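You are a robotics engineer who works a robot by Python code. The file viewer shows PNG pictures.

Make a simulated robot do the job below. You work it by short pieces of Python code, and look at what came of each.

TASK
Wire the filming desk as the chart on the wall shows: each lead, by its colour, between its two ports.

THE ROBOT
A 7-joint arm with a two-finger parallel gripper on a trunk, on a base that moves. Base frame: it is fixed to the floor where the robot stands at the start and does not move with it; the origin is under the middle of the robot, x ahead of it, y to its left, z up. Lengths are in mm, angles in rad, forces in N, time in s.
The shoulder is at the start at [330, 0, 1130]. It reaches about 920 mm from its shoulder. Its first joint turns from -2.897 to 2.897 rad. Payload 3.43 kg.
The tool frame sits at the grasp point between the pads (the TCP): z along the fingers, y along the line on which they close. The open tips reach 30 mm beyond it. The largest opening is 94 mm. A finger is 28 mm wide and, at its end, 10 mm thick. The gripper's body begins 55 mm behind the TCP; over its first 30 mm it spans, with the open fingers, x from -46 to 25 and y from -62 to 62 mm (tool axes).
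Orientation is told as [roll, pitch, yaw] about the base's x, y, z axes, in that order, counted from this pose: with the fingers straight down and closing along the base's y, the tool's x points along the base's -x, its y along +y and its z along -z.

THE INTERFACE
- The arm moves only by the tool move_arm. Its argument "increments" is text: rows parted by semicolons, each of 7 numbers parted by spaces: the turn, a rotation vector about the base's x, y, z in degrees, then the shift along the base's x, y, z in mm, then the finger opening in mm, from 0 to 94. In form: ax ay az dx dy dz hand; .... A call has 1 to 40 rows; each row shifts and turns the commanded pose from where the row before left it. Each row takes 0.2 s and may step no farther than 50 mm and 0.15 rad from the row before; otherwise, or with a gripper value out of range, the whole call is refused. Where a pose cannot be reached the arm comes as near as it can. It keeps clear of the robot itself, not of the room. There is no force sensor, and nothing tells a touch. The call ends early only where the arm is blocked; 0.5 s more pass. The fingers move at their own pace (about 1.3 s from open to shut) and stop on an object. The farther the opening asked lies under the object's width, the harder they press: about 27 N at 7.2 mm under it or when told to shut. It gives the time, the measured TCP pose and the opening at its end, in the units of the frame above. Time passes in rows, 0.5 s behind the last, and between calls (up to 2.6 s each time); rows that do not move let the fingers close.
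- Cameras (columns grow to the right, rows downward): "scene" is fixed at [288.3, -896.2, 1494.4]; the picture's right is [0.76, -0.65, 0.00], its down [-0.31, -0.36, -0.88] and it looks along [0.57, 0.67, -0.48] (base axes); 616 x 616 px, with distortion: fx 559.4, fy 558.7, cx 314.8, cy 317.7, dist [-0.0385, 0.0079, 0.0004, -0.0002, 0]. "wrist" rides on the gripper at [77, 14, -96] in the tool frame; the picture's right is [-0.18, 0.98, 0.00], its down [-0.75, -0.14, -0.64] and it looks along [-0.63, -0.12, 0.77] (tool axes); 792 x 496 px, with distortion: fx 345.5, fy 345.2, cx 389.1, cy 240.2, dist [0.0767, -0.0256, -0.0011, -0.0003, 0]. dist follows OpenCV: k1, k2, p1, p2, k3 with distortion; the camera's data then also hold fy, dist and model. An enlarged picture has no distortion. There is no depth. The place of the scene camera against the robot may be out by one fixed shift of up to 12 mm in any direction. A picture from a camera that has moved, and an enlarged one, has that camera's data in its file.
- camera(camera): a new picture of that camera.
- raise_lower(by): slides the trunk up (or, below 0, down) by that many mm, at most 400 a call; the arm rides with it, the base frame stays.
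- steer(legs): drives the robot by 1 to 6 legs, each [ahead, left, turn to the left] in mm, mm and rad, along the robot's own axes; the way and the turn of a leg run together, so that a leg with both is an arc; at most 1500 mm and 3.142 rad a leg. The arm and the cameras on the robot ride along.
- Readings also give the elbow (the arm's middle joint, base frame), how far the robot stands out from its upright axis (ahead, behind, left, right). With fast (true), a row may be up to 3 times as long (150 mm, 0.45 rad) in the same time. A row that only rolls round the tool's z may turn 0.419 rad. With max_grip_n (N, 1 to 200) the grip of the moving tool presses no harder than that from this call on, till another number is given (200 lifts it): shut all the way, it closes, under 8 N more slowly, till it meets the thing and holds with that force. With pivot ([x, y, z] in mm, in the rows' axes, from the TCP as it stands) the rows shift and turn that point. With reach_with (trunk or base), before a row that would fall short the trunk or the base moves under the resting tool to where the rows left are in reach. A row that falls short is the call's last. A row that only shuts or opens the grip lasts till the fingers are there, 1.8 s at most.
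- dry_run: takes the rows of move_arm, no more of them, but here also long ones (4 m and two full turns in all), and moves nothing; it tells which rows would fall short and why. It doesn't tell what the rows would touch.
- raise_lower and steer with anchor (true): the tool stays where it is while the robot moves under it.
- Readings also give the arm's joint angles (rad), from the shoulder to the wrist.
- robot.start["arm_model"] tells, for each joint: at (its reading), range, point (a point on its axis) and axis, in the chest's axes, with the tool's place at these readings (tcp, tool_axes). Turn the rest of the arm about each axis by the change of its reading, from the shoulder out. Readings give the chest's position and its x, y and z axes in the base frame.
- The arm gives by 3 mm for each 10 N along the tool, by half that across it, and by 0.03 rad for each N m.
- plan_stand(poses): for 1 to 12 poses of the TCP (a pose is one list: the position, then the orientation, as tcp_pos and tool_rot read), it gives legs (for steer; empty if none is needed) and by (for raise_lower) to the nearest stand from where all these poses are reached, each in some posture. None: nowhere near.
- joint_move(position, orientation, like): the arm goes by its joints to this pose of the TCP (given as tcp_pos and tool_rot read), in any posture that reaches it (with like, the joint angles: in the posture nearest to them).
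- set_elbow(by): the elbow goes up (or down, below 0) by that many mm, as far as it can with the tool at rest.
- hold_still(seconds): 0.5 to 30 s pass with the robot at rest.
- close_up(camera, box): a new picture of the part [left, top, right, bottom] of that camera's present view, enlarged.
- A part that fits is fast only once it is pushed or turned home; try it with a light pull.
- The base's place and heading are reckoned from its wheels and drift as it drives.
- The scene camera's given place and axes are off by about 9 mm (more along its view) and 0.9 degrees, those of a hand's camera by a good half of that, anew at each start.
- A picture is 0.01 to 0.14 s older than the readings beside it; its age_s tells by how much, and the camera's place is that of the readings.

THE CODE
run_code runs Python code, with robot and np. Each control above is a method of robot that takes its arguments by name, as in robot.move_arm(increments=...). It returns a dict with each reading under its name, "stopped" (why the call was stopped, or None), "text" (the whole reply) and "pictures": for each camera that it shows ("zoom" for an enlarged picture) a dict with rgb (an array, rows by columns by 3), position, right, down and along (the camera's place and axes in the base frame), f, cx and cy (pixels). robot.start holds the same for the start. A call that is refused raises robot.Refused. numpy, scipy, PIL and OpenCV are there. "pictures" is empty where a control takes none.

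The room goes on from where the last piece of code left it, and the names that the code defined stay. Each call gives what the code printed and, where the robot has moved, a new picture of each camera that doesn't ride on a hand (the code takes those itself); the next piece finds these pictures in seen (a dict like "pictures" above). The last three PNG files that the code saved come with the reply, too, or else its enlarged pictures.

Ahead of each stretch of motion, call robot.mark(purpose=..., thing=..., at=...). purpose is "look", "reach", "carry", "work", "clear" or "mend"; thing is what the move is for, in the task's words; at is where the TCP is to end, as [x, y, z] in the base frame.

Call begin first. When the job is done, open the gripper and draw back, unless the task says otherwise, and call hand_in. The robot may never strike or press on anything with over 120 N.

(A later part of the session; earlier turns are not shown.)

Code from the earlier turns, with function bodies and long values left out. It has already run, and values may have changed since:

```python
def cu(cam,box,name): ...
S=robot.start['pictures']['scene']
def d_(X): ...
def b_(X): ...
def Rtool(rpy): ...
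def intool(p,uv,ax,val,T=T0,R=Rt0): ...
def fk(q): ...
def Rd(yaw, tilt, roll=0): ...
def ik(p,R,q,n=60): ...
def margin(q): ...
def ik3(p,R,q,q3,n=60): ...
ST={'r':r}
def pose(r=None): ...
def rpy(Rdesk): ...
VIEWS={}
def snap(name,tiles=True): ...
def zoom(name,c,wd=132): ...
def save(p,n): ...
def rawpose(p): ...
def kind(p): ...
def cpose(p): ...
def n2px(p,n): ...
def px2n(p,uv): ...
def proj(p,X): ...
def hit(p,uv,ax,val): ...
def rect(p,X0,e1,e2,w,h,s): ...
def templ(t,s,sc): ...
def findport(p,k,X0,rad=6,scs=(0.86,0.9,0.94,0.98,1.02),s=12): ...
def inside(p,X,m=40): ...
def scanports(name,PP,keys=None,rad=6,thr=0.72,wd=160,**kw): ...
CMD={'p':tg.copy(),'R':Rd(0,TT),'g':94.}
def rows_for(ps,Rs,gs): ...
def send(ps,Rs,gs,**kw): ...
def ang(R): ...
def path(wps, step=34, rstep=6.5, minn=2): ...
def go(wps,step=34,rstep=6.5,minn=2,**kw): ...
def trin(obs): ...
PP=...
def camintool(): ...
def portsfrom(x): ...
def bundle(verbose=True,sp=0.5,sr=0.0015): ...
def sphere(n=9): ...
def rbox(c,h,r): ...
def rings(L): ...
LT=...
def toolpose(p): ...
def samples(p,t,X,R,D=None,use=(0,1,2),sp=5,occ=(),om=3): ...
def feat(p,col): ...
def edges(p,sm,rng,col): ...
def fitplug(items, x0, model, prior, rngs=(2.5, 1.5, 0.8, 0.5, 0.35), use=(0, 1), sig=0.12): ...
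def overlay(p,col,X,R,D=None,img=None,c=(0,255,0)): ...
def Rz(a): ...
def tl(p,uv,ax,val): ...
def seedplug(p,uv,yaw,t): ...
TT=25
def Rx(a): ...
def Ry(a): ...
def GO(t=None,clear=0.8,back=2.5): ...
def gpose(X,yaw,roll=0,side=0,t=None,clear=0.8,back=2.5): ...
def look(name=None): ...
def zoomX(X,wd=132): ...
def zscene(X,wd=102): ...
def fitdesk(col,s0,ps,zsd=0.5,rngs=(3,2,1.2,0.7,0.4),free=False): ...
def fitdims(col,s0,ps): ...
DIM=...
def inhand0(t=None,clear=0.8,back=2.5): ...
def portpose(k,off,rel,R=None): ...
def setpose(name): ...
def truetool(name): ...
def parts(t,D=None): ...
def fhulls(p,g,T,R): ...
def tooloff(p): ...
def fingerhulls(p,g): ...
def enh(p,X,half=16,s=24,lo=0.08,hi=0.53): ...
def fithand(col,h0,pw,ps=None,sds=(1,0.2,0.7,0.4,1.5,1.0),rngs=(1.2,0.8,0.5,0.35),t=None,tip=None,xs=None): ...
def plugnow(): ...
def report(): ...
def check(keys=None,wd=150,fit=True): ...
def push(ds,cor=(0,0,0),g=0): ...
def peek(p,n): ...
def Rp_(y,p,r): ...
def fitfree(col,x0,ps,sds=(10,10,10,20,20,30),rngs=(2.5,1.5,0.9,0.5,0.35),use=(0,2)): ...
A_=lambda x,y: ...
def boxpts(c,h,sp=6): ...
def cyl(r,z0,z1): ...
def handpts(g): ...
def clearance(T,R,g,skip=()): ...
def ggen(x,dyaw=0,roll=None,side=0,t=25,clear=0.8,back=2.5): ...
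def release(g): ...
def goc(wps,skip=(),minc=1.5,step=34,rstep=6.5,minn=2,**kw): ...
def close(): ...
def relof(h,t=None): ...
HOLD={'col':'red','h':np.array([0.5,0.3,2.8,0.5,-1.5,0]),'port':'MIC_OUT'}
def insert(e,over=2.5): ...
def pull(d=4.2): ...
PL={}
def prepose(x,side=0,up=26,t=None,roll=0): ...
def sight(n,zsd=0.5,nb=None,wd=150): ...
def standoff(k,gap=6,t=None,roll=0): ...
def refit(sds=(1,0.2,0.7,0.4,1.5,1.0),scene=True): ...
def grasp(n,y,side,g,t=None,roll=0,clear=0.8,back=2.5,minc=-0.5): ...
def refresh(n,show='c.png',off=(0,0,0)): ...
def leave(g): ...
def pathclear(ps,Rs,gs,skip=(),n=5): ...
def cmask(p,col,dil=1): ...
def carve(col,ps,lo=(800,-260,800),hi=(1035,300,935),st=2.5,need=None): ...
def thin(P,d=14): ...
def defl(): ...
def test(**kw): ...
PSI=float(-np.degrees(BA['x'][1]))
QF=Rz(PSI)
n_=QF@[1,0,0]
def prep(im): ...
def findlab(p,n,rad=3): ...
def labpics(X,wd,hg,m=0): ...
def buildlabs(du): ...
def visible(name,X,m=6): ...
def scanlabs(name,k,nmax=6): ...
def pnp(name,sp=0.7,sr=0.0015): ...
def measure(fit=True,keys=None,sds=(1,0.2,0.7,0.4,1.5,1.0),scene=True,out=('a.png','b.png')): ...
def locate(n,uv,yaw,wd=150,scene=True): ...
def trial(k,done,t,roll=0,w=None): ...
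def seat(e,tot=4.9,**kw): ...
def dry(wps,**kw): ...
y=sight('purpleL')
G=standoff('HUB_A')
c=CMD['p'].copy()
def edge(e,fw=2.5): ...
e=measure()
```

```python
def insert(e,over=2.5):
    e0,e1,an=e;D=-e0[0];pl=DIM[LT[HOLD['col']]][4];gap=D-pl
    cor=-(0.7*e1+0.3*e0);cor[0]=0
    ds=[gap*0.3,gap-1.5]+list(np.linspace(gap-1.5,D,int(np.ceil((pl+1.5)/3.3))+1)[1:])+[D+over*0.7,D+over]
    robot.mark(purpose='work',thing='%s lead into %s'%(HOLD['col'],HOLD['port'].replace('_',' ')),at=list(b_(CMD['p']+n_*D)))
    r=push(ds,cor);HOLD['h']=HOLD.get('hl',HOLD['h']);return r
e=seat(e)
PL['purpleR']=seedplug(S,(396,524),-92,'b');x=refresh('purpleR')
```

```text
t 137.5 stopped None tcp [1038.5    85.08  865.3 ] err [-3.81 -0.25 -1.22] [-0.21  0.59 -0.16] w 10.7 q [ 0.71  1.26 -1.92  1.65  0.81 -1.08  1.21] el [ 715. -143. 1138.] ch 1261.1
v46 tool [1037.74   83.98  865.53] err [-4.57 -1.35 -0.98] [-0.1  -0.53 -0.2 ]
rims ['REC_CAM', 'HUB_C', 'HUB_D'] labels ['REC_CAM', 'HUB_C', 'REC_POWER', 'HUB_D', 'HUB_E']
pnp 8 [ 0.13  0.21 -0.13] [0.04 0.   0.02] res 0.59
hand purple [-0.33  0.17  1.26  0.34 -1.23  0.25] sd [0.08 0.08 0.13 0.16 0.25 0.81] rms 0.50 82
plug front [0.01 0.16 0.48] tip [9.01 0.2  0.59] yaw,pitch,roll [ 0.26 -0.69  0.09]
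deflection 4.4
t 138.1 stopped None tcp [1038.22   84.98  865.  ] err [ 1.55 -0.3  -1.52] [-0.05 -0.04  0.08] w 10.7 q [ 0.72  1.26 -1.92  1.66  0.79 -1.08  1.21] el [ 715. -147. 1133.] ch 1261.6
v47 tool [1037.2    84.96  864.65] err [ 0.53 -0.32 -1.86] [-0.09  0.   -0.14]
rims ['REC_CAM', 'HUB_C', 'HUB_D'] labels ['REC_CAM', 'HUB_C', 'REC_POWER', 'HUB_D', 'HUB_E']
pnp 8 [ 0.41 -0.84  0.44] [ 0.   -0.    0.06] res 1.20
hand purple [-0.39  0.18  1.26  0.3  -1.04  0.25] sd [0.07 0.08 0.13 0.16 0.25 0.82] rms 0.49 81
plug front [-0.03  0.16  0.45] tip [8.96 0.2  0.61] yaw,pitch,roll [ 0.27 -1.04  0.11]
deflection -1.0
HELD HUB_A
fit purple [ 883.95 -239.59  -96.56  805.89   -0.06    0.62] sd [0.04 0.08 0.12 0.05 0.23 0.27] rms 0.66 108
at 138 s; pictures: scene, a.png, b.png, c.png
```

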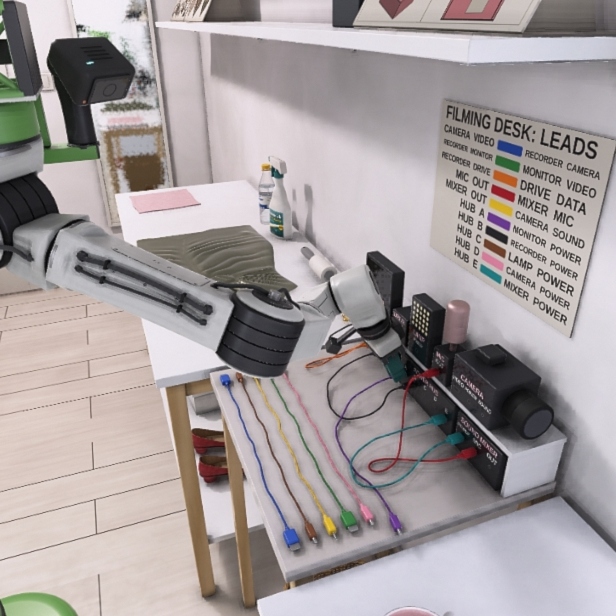

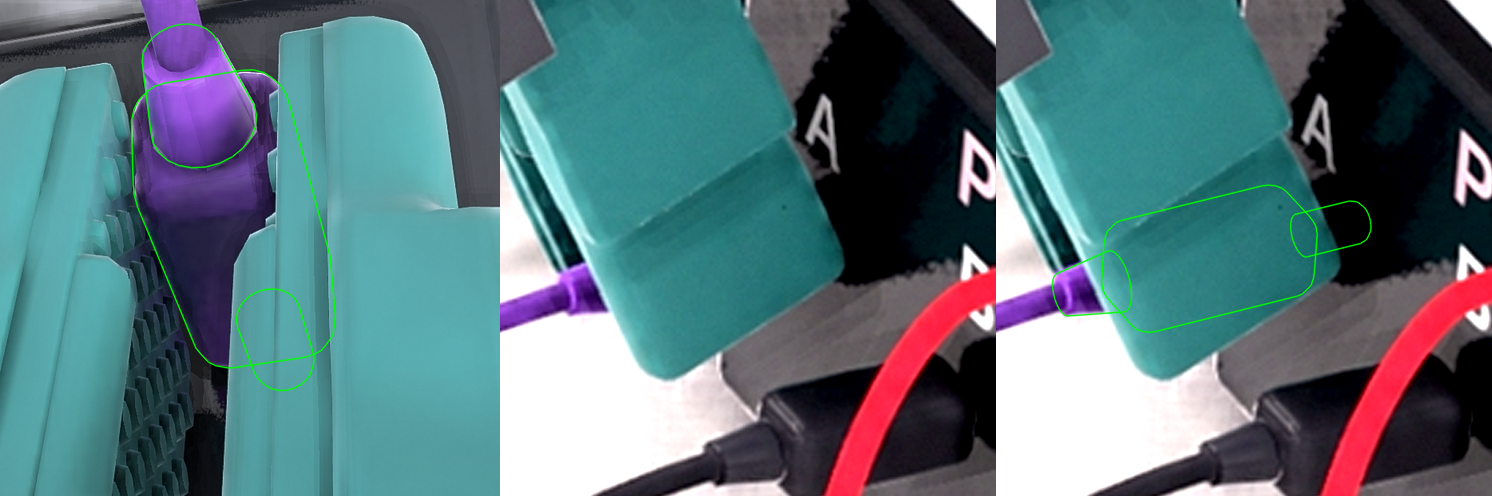

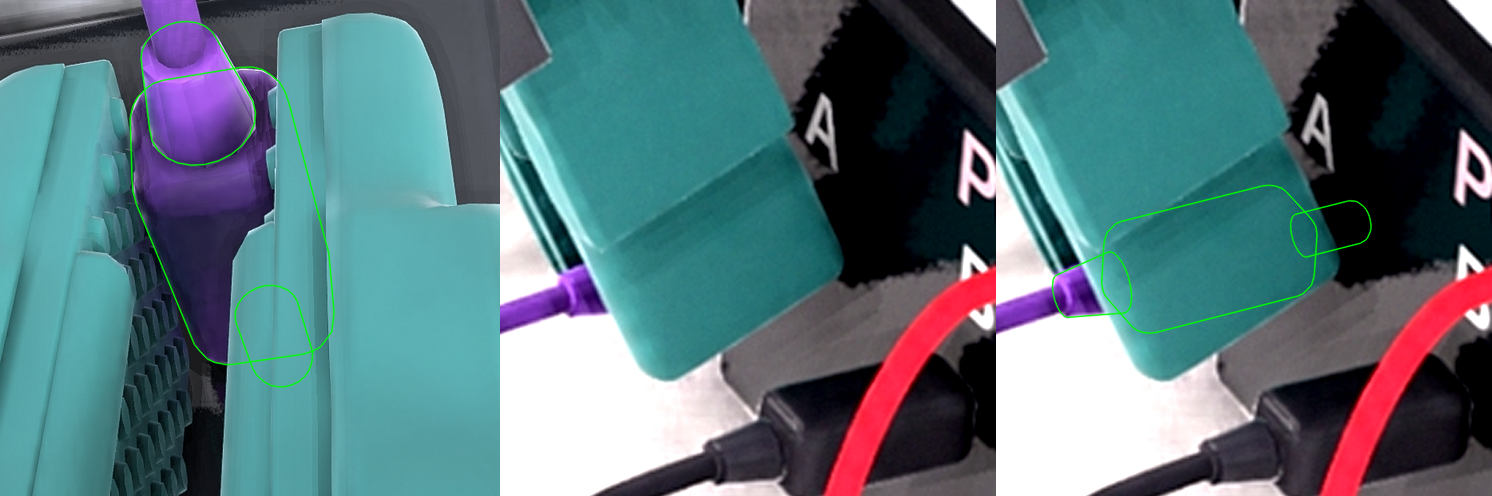

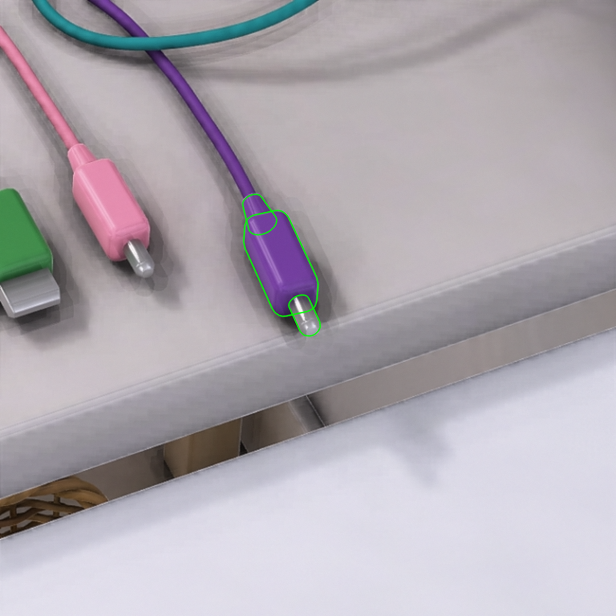

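```python
c=CMD['p'].copy();x=PL['purpleR'];pre=prepose(x,0)
leave(21)
robot.mark(purpose='reach',thing='purple lead, right plug',at=list(b_(pre)))
goc([(c+[-12,-1,24],(PSI,TT),21),((975,55,935),(-12,TT),21),((905,-60,935),(-56,TT),21),((889,-170,897),(-90,TT),21),(pre,(x[2],TT),21)],skip=('HUB_A',),step=38)
y=sight('purpleR')
```

```text
t 138.9 stopped None tcp [1036.83   85.02  865.  ] err [-0.84 -0.27 -1.52] [-0.16 -0.04  0.15] w 20.7 q [ 0.71  1.26 -1.92  1.66  0.79 -1.08  1.22] el [ 711. -148. 1137.] ch 1261.8
clear [(6.2, 'fing', 'DRIVE_DATA', 0), (7.8, 'tip', 'rack', 0), (8.7, 'fing', 'DRIVE_DATA_r', 0), (13.2, 'tip', 'HUB_B', 0), (14.7, 'motor', 'drive', 0)] of 18
t 143.0 stopped None tcp [ 888.26 -201.49  859.5 ] err [-0.01  0.48 -0.31] [ 0.06 -0.16 -0.17] w 20.7 q [ 1.19  1.12 -1.82  1.75  0.77 -1.73  2.33] el [ 580. -239. 1090.] ch 1258.2
v48 tool [ 888.2  -201.03  859.2 ] err [-0.07  0.94 -0.61] [-0.16 -0.14  0.17]
fit purple [ 884.24 -238.59  -96.63  805.57   -0.28   -0.02] sd [0.06 0.24 0.1  0.19 0.25 0.24] rms 0.44 111
tool-relative; was [ 883.95 -239.59  -96.56]
at 143 s; pictures: scene, a.png, b.png
```

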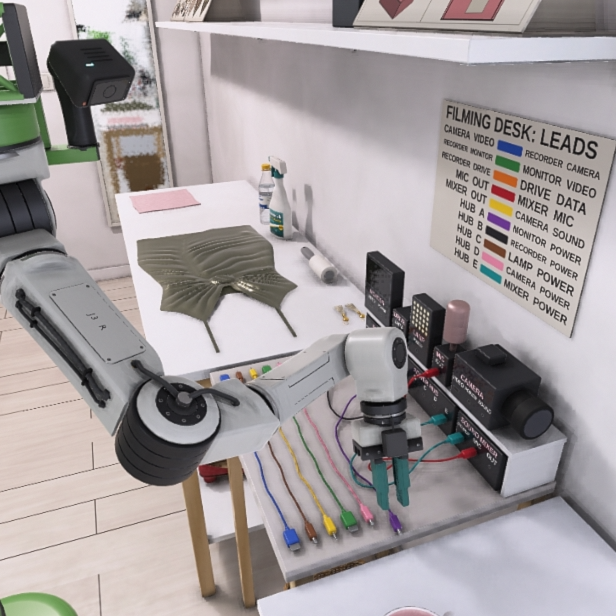

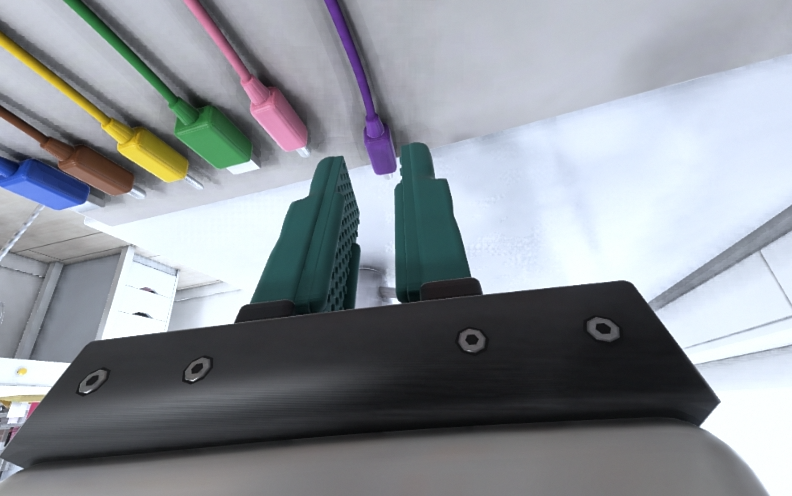

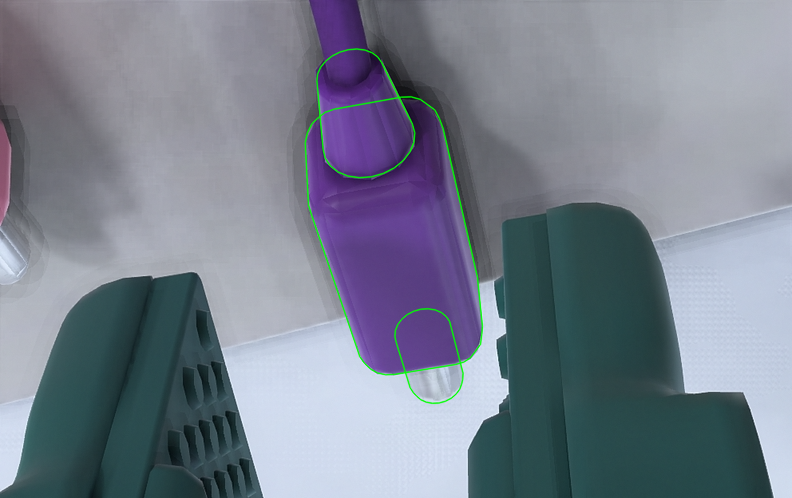

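```python
y[3]-=0.1
grasp('purpleR',y,0.5,20.5,back=2.7)
assert 9.5<ST['r']['gripper_width']<12.5
G=standoff('MON_POWER');c=CMD['p'].copy()
wps=[(c+[-2,2,18],(-94,TT),0),((842,-195,856),(-86,TT),0),((812,-150,862),(-74,TT),0),((812,-80,882),(-55,TT),0),((850,20,930),(-28,TT),0),((915,135,962),(-6,TT),0),((985,193,955),(PSI,TT),0),(G+[-8,-1,1],(PSI,TT),0),(G,(PSI,TT),0)]
dry(wps)
robot.mark(purpose='carry',thing='purple lead to MONITOR POWER',at=list(b_(G)))
goc(wps,minc=-0.5,step=32)
e=measure();s1=cu('scene',[270,300,510,540],'c.png')
```

```text
clear [(1.3, 'tip', 'desk', 3), (25.1, 'fing', 'desk', 3), (38.3, 'tip', 'tableR', 3), (64.8, 'fing', 'tableR', 3), (71.0, 'cam', 'desk', 3)] of 4
t 144.0 stopped None tcp [ 887.92 -212.85  834.1 ] err [-0.13 -1.14  0.11] [ 0.06 -0.16  0.03] w 20.7 q [ 1.2   1.09 -1.84  1.68  0.73 -1.67  2.31] el [ 575. -232. 1077.] ch 1258.2
t 144.8 stopped None tcp [ 889.55 -212.07  833.3 ] err [ 1.5  -0.36 -0.69] [ 0.06 -0.16  0.03] w 10.9 q [ 1.2   1.09 -1.84  1.68  0.73 -1.67  2.31] el [ 578. -234. 1081.] ch 1258.2
every row is in reach
clear [(15.0, 'tip', 'desk', 0), (17.7, 'tip', 'monitor', 20), (24.6, 'motor', 'monitor', 20), (27.8, 'fing', 'monitor', 20), (34.4, 'tip', 'rack', 20)] of 21
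t 149.4 stopped None tcp [1021.82  200.81  943.6 ] err [ 0.83  0.91 -1.13] [ 0.   -0.04  0.11] w 10.9 q [ 0.52  1.34 -1.8   1.76  0.86 -1.3   1.39] el [ 753.  -89. 1169.] ch 1260.5
v49 tool [1021.28  201.62  943.87] err [ 0.3   1.73 -0.85] [0.08 0.14 0.04]
rims ['MON_VIDEO', 'REC_MON', 'REC_CAM', 'LAMP_POWER'] labels ['MON_VIDEO', 'REC_DRIVE', 'REC_POWER', 'DRIVE_DATA', 'REC_MON', 'REC_CAM']
pnp 10 [-0.41 -1.02  0.28] [-0.07 -0.02  0.03] res 1.46
hand purple [ 0.03 -0.06 -0.13 -0.32 -0.31  0.12] sd [0.04 0.05 0.04 0.12 0.12 0.66] rms 0.78 101
plug front [-15.16   0.47  -0.76] tip [-6.16  0.43 -0.69] yaw,pitch,roll [-0.21 -0.47  0.1 ]
at 149 s; pictures: scene, b.png, a.png, c.png
```

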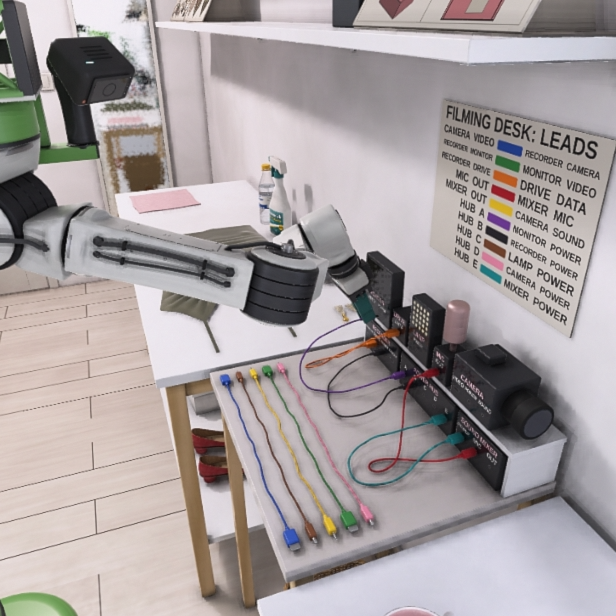

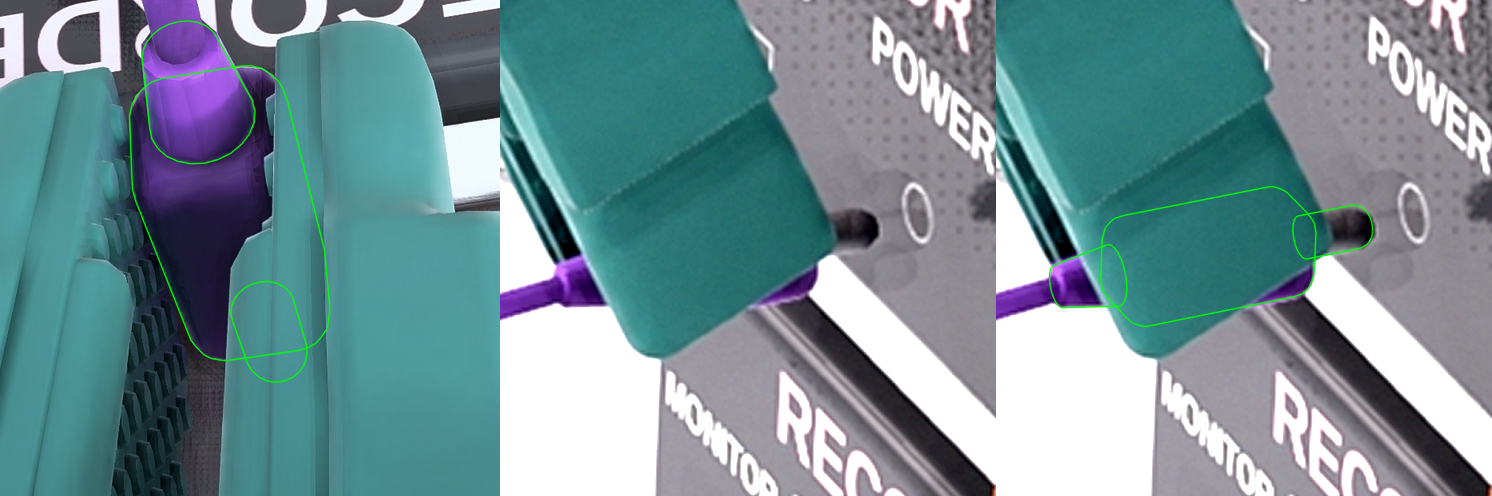

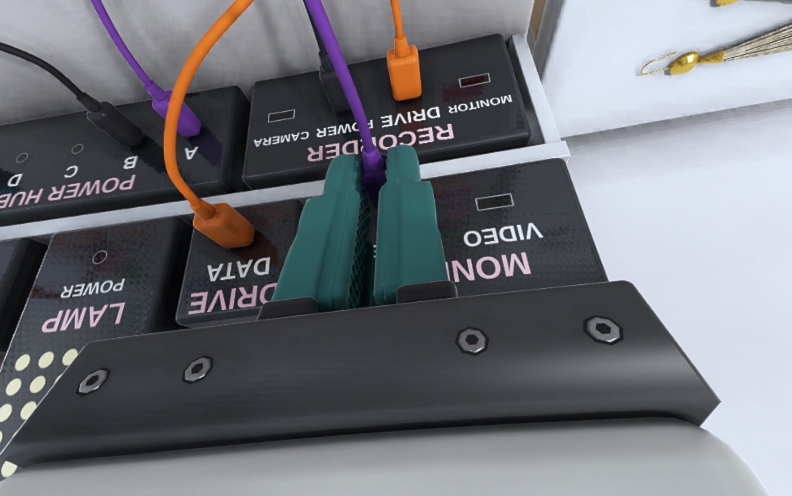

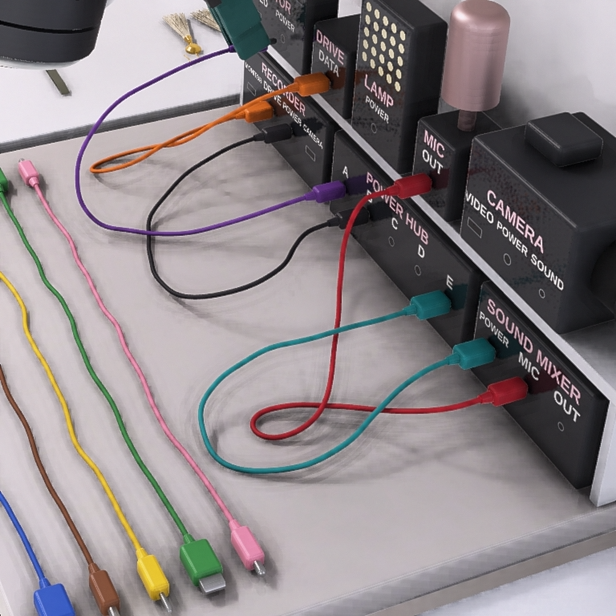

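```python
e=seat(e)
s1=cu('scene',[270,300,510,540],'c.png')
```

```text
t 151.3 stopped None tcp [1036.47  200.14  945.2 ] err [-4.5   0.51 -0.24] [-0.06  0.3   0.26] w 10.9 q [ 0.49  1.34 -1.78  1.7   0.89 -1.28  1.34] el [ 757.  -81. 1174.] ch 1260.6
v50 tool [1036.63  200.38  944.3 ] err [-4.34  0.76 -1.14] [ 0.21 -0.43 -0.02]
rims ['MON_VIDEO', 'REC_MON', 'REC_CAM', 'LAMP_POWER'] labels ['MON_VIDEO', 'REC_DRIVE', 'DRIVE_DATA', 'REC_MON', 'REC_CAM', 'HUB_A']
pnp 10 [-0.16 -0.34  0.82] [ 0.03 -0.09  0.03] res 1.30
hand purple [ 0.05 -0.1  -0.12 -0.52 -0.37 -0.36] sd [0.05 0.05 0.05 0.12 0.14 0.65] rms 0.59 100
plug front [ 0.26 -0.08  0.06] tip [ 9.26 -0.13  0.07] yaw,pitch,roll [-0.29 -0.03 -0.35]
deflection 4.4
t 151.9 stopped None tcp [1036.19  200.04  944.9 ] err [ 0.82  0.46 -0.54] [ 0.21 -0.27  0.38] w 10.9 q [ 0.5   1.34 -1.78  1.71  0.87 -1.28  1.34] el [ 757.  -84. 1168.] ch 1260.4
v51 tool [1036.81  200.56  944.12] err [ 1.44  0.98 -1.32] [0.35 0.29 0.17]
rims ['MON_VIDEO', 'REC_MON', 'REC_CAM', 'LAMP_POWER'] labels ['MON_VIDEO', 'REC_DRIVE', 'DRIVE_DATA', 'REC_MON', 'REC_CAM', 'HUB_A']
pnp 10 [-0.63 -0.65  0.75] [-0.01 -0.03  0.02] res 1.26
hand purple [-0.2  -0.    0.01 -0.32 -0.29  0.12] sd [0.06 0.05 0.06 0.13 0.15 0.69] rms 0.61 98
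plug front [-0.02 -0.04  0.16] tip [ 8.98 -0.03  0.26] yaw,pitch,roll [ 0.05 -0.61  0.29]
deflection -0.9
HELD MON_POWER
at 152 s; pictures: scene, a.png, b.png, c.png
```

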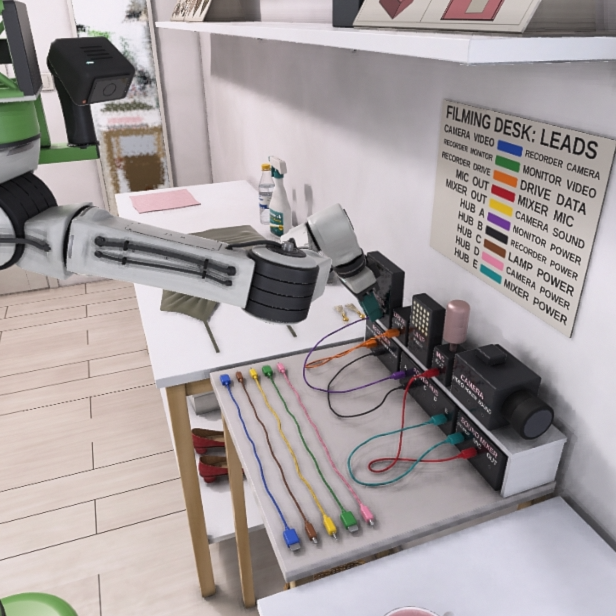

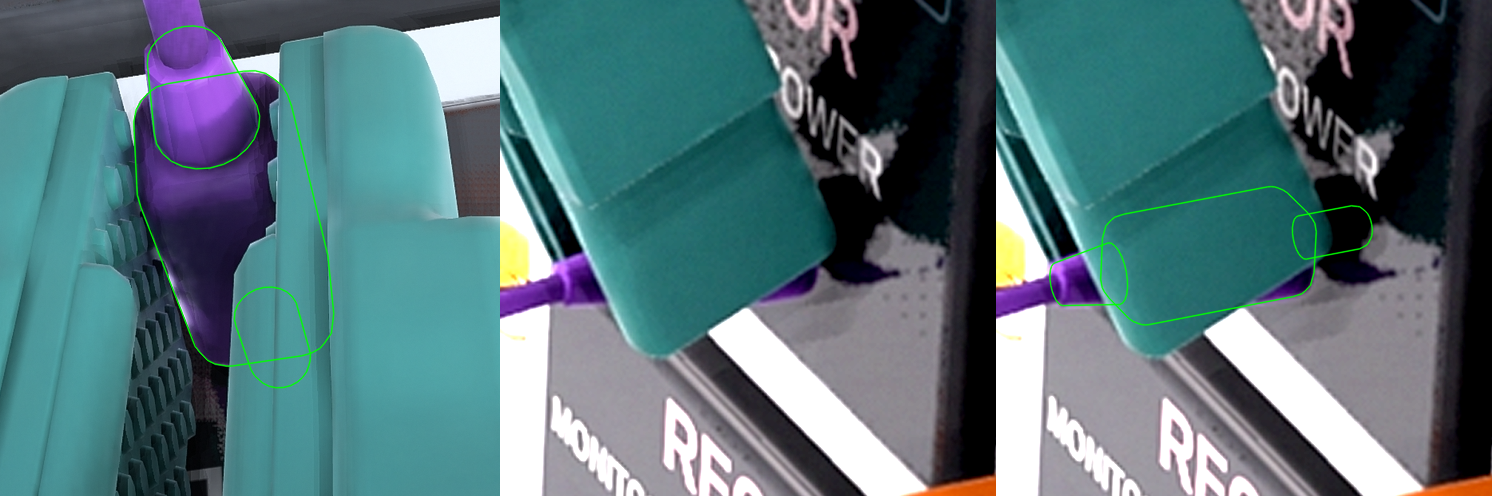

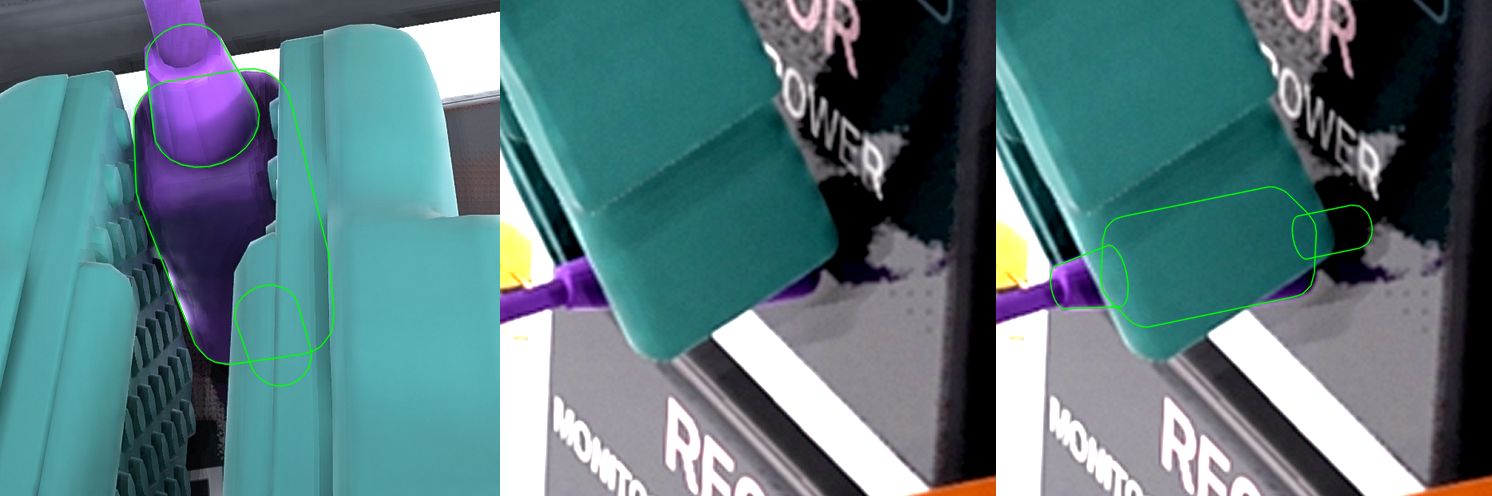

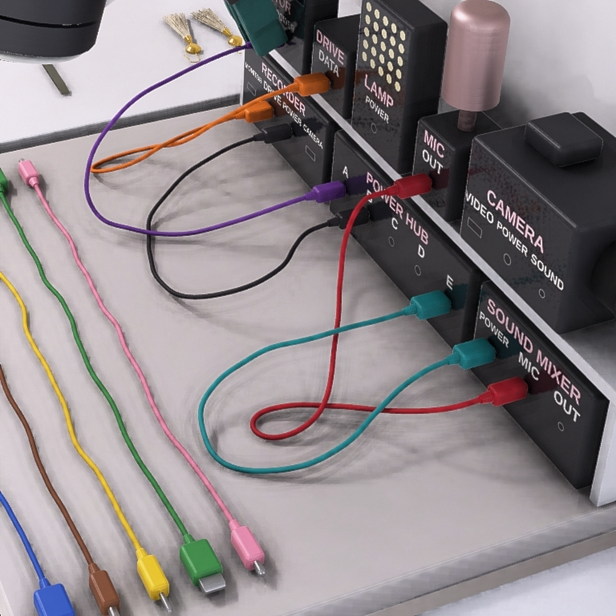

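```python
c=CMD['p'].copy();x=refresh('pinkR');pre=prepose(x,1.2)
wps=[(c+[-12,0,22],(PSI,TT),21),((965,140,972),(-15,TT),21),((885,-20,940),(-52,TT),20),((855,-135,897),(-84,TT),20),(pre,(x[2],TT),20)]
dry(wps,step=38)
leave(21)
robot.mark(purpose='reach',thing='pink lead, right plug',at=list(b_(pre)))
goc(wps,skip=('MON_POWER',),step=38)
y=sight('pinkR')
```

```text
fit pink [ 852.06 -208.63  -89.25  805.9     0.25    0.31] sd [0.04 0.07 0.13 0.05 0.23 0.26] rms 0.46 108
every row is in reach
t 152.7 stopped None tcp [1036.01  199.02  944.6 ] err [-0.35 -0.56 -0.84] [-0.21 -0.15 -0.1 ] w 20.7 q [ 0.5   1.34 -1.78  1.7   0.88 -1.28  1.35] el [ 757.  -83. 1171.] ch 1260.5
clear [(8.8, 'tip', 'monitor', 0), (15.7, 'motor', 'monitor', 0), (18.8, 'fing', 'monitor', 0), (25.9, 'tip', 'drive', 0), (27.1, 'tip', 'desk', 16)] of 17
t 156.6 stopped None tcp [ 853.08 -170.84  858.9 ] err [ 0.32 -0.09 -0.91] [ 0.08 -0.26  0.19] w 20.7 q [ 1.26  1.19 -1.97  1.95  0.76 -1.69  2.39] el [ 561. -257. 1109.] ch 1259.3
v52 tool [ 852.82 -170.95  858.86] err [ 0.06 -0.19 -0.94] [-0.05 -0.1   0.25]
fit pink [ 852.42 -207.26  -89.59  805.83   -0.26   -0.  ] sd [0.04 0.25 0.1  0.19 0.25 0.24] rms 0.45 112
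tool-relative; was [ 852.06 -208.63  -89.25]
at 157 s; pictures: scene, c.png, a.png, b.png
```

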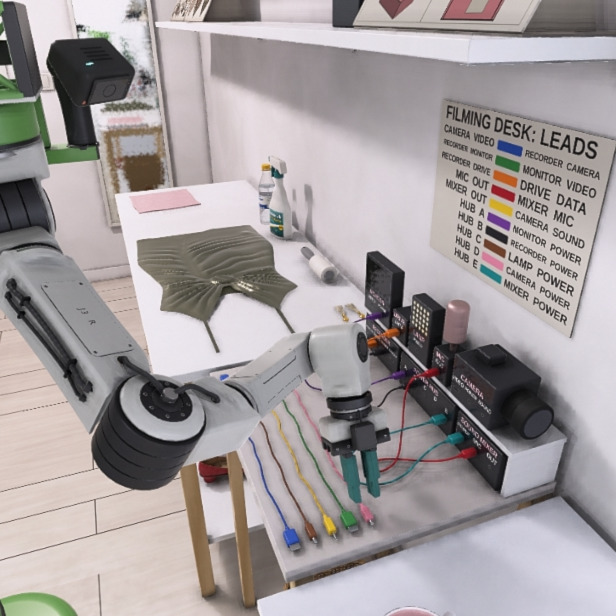

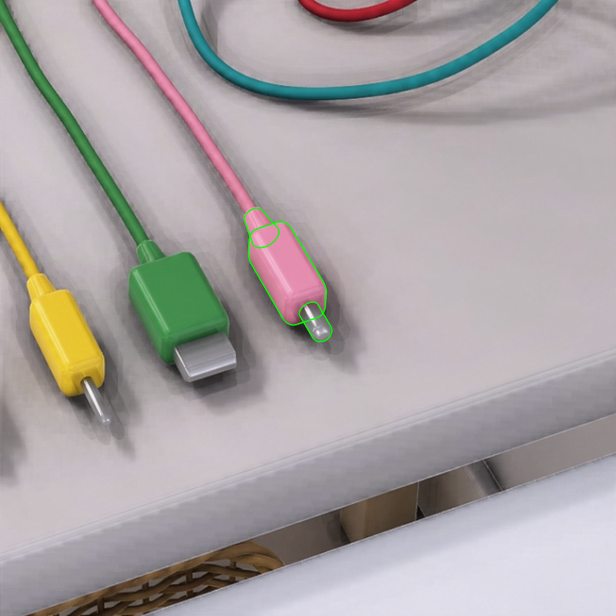

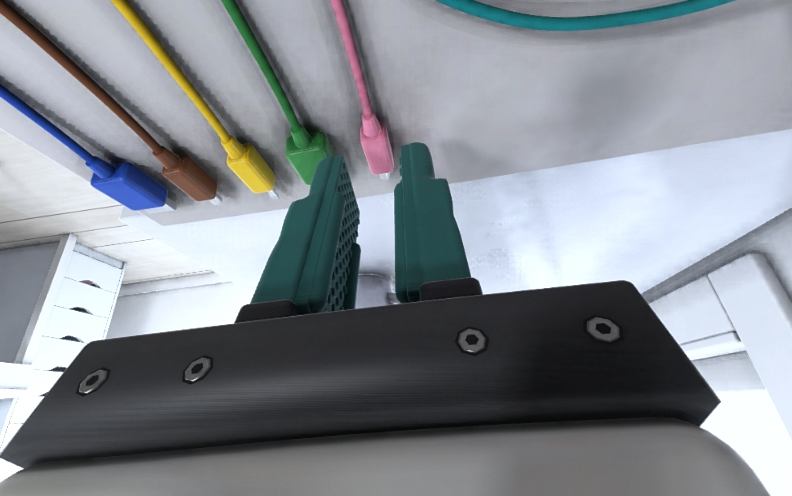

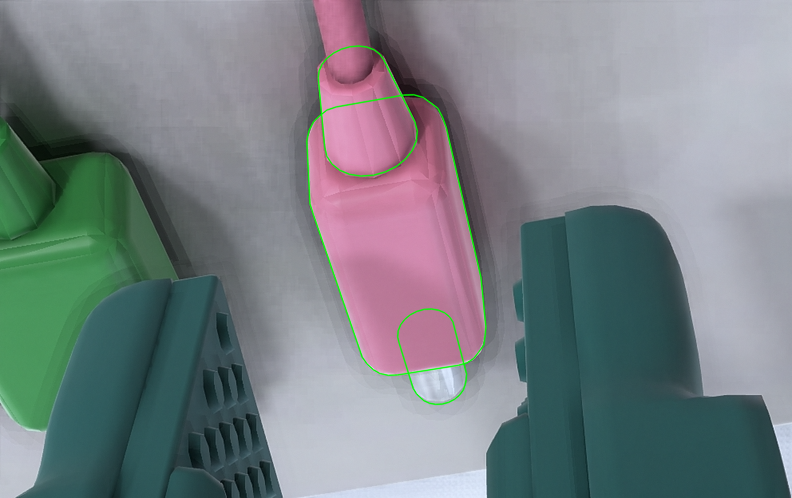

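```python
y[3]-=0.1
grasp('pinkR',y,1.2,20,back=2.7)
assert 9.5<ST['r']['gripper_width']<12.5
G=standoff('CAM_POWER');c=CMD['p'].copy()
wps=[(c+[0,4,26],(-87,TT),0),((880,-150,915),(-55,TT),0),((960,-130,947),(-14,TT),0),(G+[-9,0,1],(0,TT),0),(G,(PSI,TT),0)]
robot.mark(purpose='carry',thing='pink lead to CAMERA POWER',at=list(b_(G)))
goc(wps,minc=-0.5,step=32)
e=measure();s1=cu('scene',[270,300,510,540],'c.png')
```

```text
clear [(1.9, 'tip', 'desk', 3), (25.7, 'fing', 'desk', 3), (64.1, 'tip', 'tableR', 3), (71.6, 'cam', 'desk', 3), (74.3, 'rail', 'desk', 3)] of 4
t 157.7 stopped None tcp [ 852.33 -180.43  833.  ] err [-1.04 -1.44 -1.58] [ 0.08 -0.26  0.02] w 20.7 q [ 1.26  1.17 -2.01  1.89  0.73 -1.63  2.39] el [ 558. -254. 1103.] ch 1260.1
t 158.5 stopped None tcp [ 852.51 -180.37  833.5 ] err [-0.85 -1.37 -1.08] [ 0.08 -0.26  0.02] w 11.2 q [ 1.26  1.17 -2.01  1.89  0.73 -1.63  2.39] el [ 562. -253. 1101.] ch 1260.2
clear [(13.8, 'tip', 'desk', 0), (17.7, 'tip', 'camera', 16), (27.8, 'fing', 'camera', 16), (34.5, 'tip', 'rack', 16), (37.7, 'fing', 'desk', 0)] of 17
t 162.4 stopped None tcp [1023.96 -127.41  943.9 ] err [ 0.15 -0.26 -0.92] [0.1  0.13 0.04] w 11.2 q [ 1.07  1.53 -1.94  1.73  1.11 -0.89  0.86] el [ 632. -253. 1229.] ch 1258.8
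v53 tool [1022.92 -128.78  943.74] err [-0.89 -1.63 -1.08] [-0.12 -0.23  0.09]
rims ['CAM_VIDEO', 'MIX_OUT', 'HUB_D', 'HUB_C'] labels ['CAM_VIDEO', 'MIX_POWER', 'MIX_MIC', 'HUB_E', 'MIC_OUT', 'MIX_OUT']
pnp 10 [-0.38  0.52 -0.4 ] [-0.06 -0.08  0.02] res 1.37
hand pink [ 0.42 -0.06  0.16 -0.62  0.1  -0.25] sd [0.06 0.04 0.06 0.12 0.14 0.67] rms 0.81 88
plug front [-16.05  -1.42  -1.43] tip [-7.05 -1.53 -1.47] yaw,pitch,roll [-0.72  0.26 -0.22]
at 162 s; pictures: scene, b.png, a.png, c.png
```

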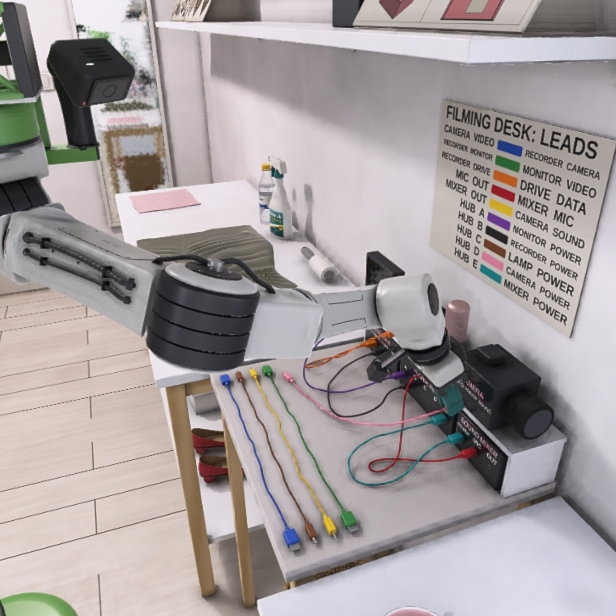

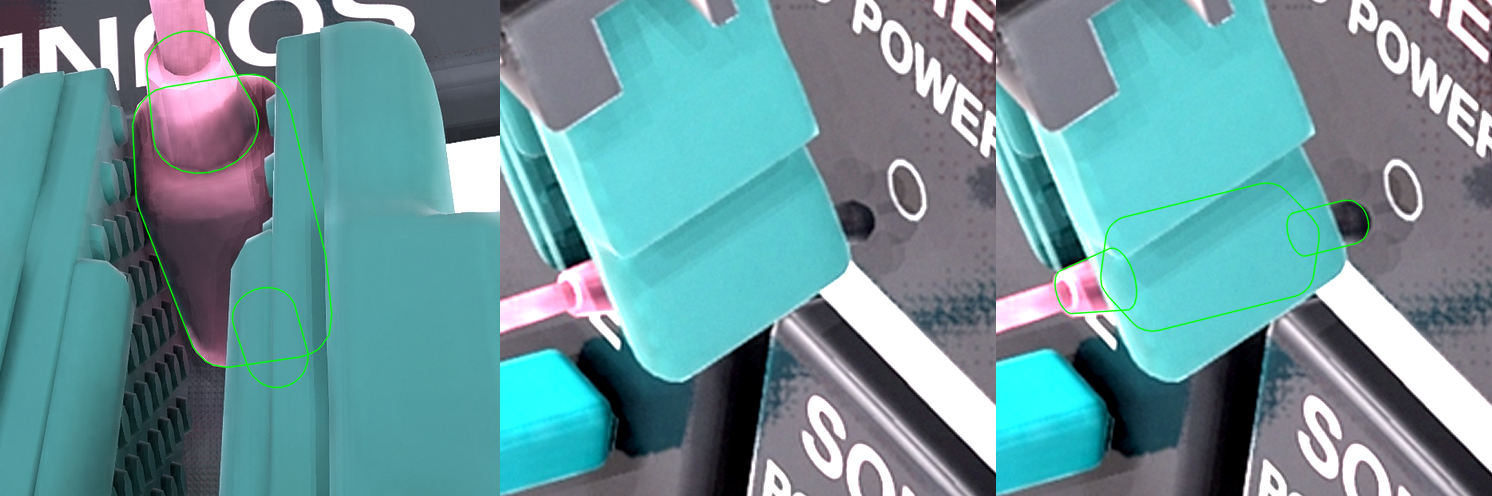

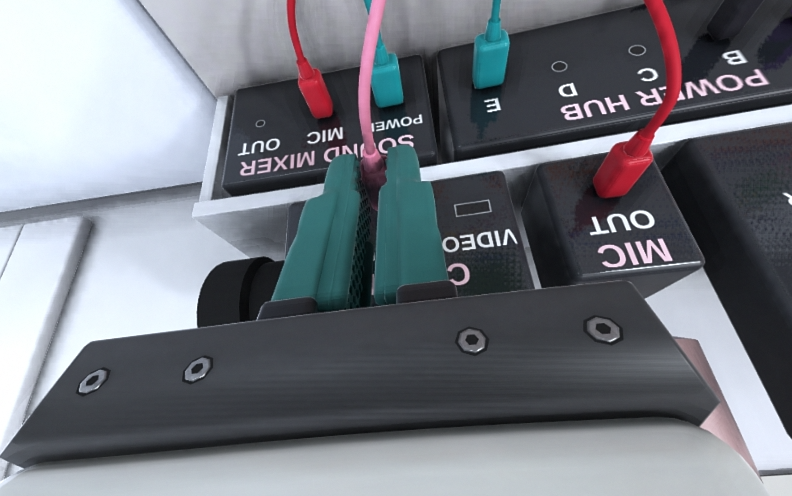

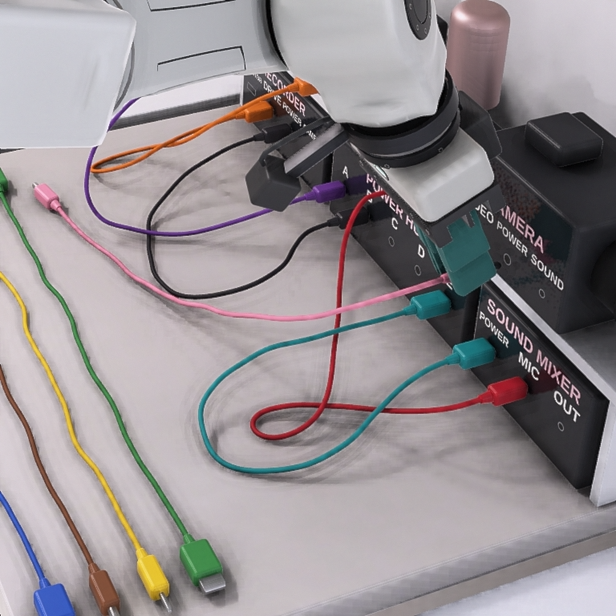

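```python
e=edge(e,3.2)
if np.abs(e[1][1:]).max()<1.2: e=seat(e)
s1=cu('scene',[240,320,400,480],'c.png')
```

```text
t 163.2 stopped None tcp [1026.76 -126.32  944.6 ] err [-0.24 -0.69 -1.68] [-0.    0.13 -0.01] w 11.2 q [ 1.07  1.53 -1.94  1.72  1.12 -0.9   0.85] el [ 634. -251. 1229.] ch 1258.8
v54 tool [1025.08 -127.8   945.04] err [-1.92 -2.18 -1.24] [-0.24 -0.18  0.13]
rims ['CAM_VIDEO', 'MIX_OUT', 'HUB_D', 'HUB_C'] labels ['CAM_VIDEO', 'MIX_POWER', 'MIX_MIC', 'HUB_E', 'MIC_OUT', 'MIX_OUT']
pnp 10 [ 0.57  1.11 -0.5 ] [-0.1  -0.04  0.14] res 1.65
hand pink [ 0.44 -0.13  0.13 -0.77  0.03 -0.65] sd [0.06 0.04 0.06 0.11 0.14 0.66] rms 0.73 88
plug front [-12.89   0.24  -0.31] tip [-3.89  0.1  -0.34] yaw,pitch,roll [-0.86  0.17 -0.63]
t 165.0 stopped None tcp [1039.58 -126.9   945.5 ] err [-3.94 -1.27 -1.11] [-0.06  0.94 -0.26] w 11.2 q [ 1.02  1.53 -1.94  1.66  1.17 -0.9   0.82] el [ 646. -242. 1235.] ch 1261.6
v55 tool [1039.09 -125.87  945.77] err [-4.43 -0.25 -0.84] [-0.25 -0.95  0.06]
rims ['CAM_VIDEO', 'MIX_OUT', 'HUB_D', 'HUB_C'] labels ['CAM_VIDEO', 'MIX_POWER', 'MIX_MIC', 'HUB_E', 'MIC_OUT', 'MIX_OUT']
pnp 10 [-0.13 -0.73 -0.28] [-0.06 -0.05  0.04] res 1.21
hand pink [ 1.15 -0.41 -0.61 -1.31  0.92 -1.77] sd [0.06 0.05 0.1  0.13 0.22 0.65] rms 0.68 86
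plug front [ 0.72 -0.28 -0.48] tip [ 9.71 -0.52 -0.77] yaw,pitch,roll [-1.52  1.82 -1.79]
deflection 4.5
at 165 s; pictures: scene, b.png, a.png, c.png
```

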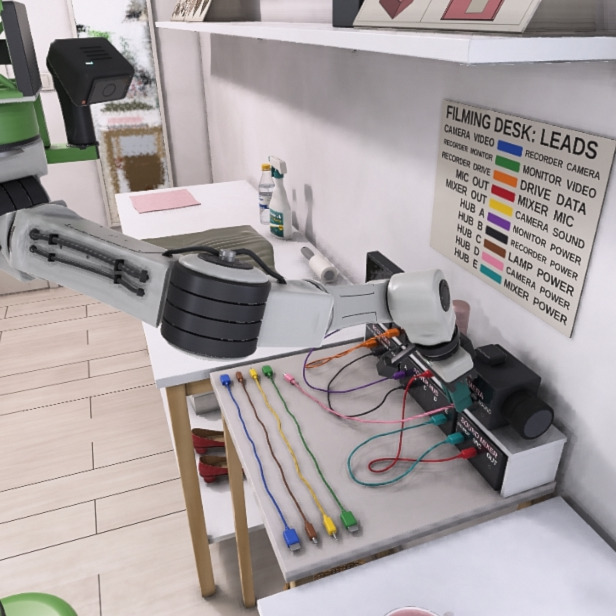

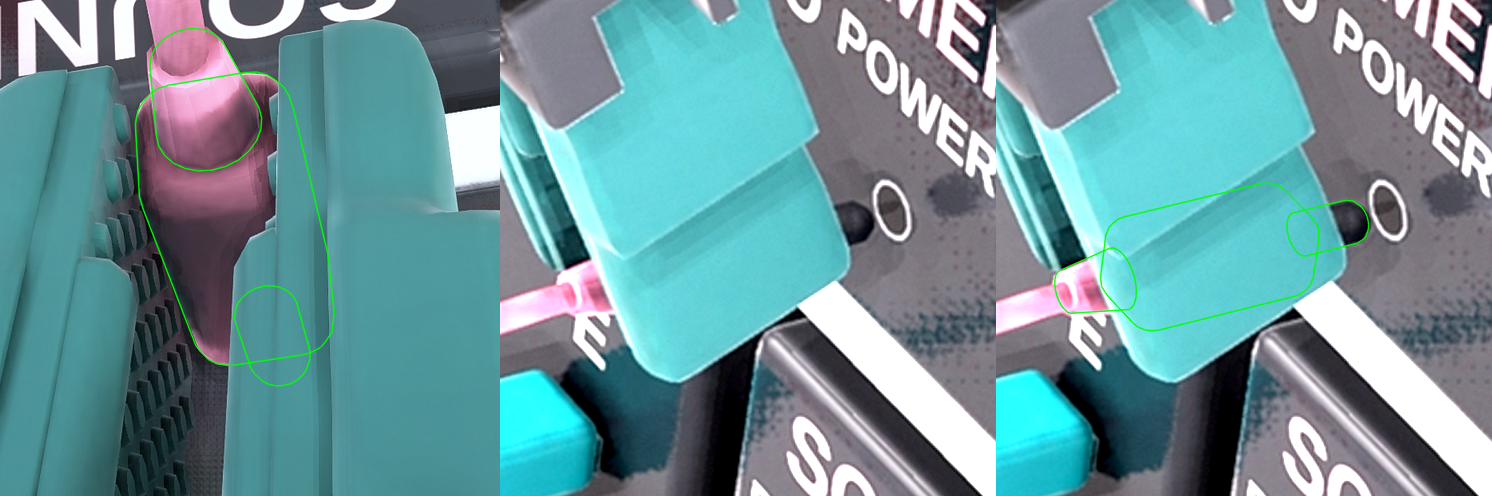

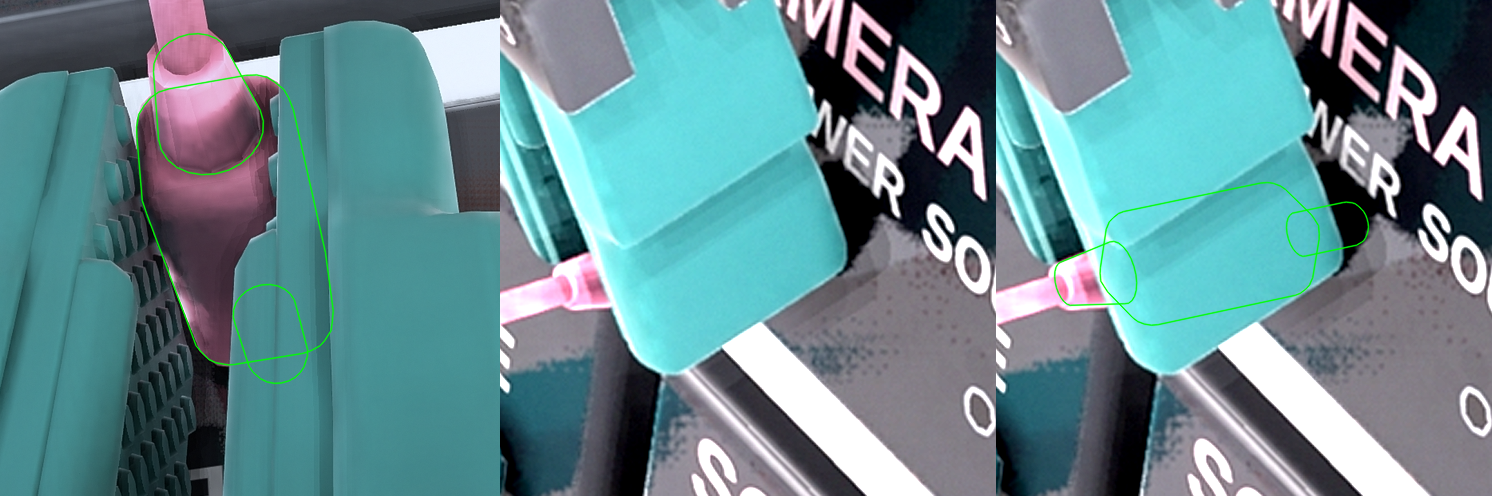

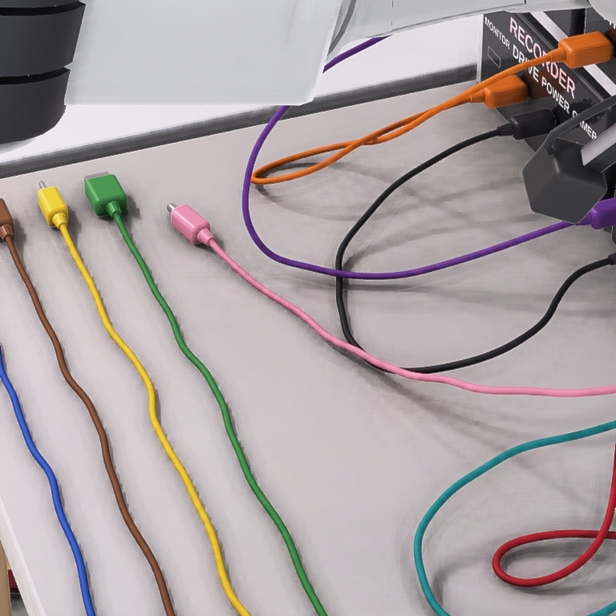

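```python
T1=tooloff(VIEWS[ST['v']]['full'])[0];print('with standoff grip',(T1+tooloff(VIEWS[ST['v']]['full'])[1]@relof(HOLD['h'])[0]-PP['CAM_POWER'])@QF)
e=test();T2=tooloff(VIEWS[ST['v']]['full'])[0];print('hand moved',(T2-T1)@QF)
PL['pinkL']=seedplug(s1,(190,222),103,'b');x=refresh('pinkL')
```

```text
with standoff grip [0.02 0.   0.27]
t 165.7 stopped None tcp [1039.13 -126.84  945.1 ] err [ 1.32 -1.16 -1.51] [-0.05  0.19 -0.2 ] w 11.2 q [ 1.03  1.52 -1.94  1.67  1.14 -0.89  0.83] el [ 645. -243. 1231.] ch 1259.7
v56 tool [1038.94 -126.26  945.76] err [ 1.13 -0.59 -0.85] [-0.21 -0.14 -0.08]
rims ['CAM_VIDEO', 'MIX_OUT', 'HUB_D', 'HUB_C'] labels ['CAM_VIDEO', 'MIX_POWER', 'MIX_MIC', 'HUB_E', 'MIC_OUT', 'MIX_OUT']
pnp 10 [-0.33 -0.34 -0.59] [ 0.01 -0.01  0.02] res 1.08
hand pink [ 0.79 -0.2  -0.11 -0.86  0.34 -1.29] sd [0.08 0.06 0.1  0.14 0.22 0.63] rms 0.61 86
plug front [ 0.34 -0.07 -0.02] tip [ 9.34 -0.24 -0.09] yaw,pitch,roll [-1.05  0.47 -1.37]
deflection -0.8
HELD CAM_POWER
hand moved [-0.4   0.03 -0.42]
fit pink [849.86 210.22 104.86 805.9   -0.11  -0.13] sd [0.05 0.11 0.2  0.05 0.21 0.29] rms 0.59 77
at 166 s; pictures: scene, b.png, c.png
```

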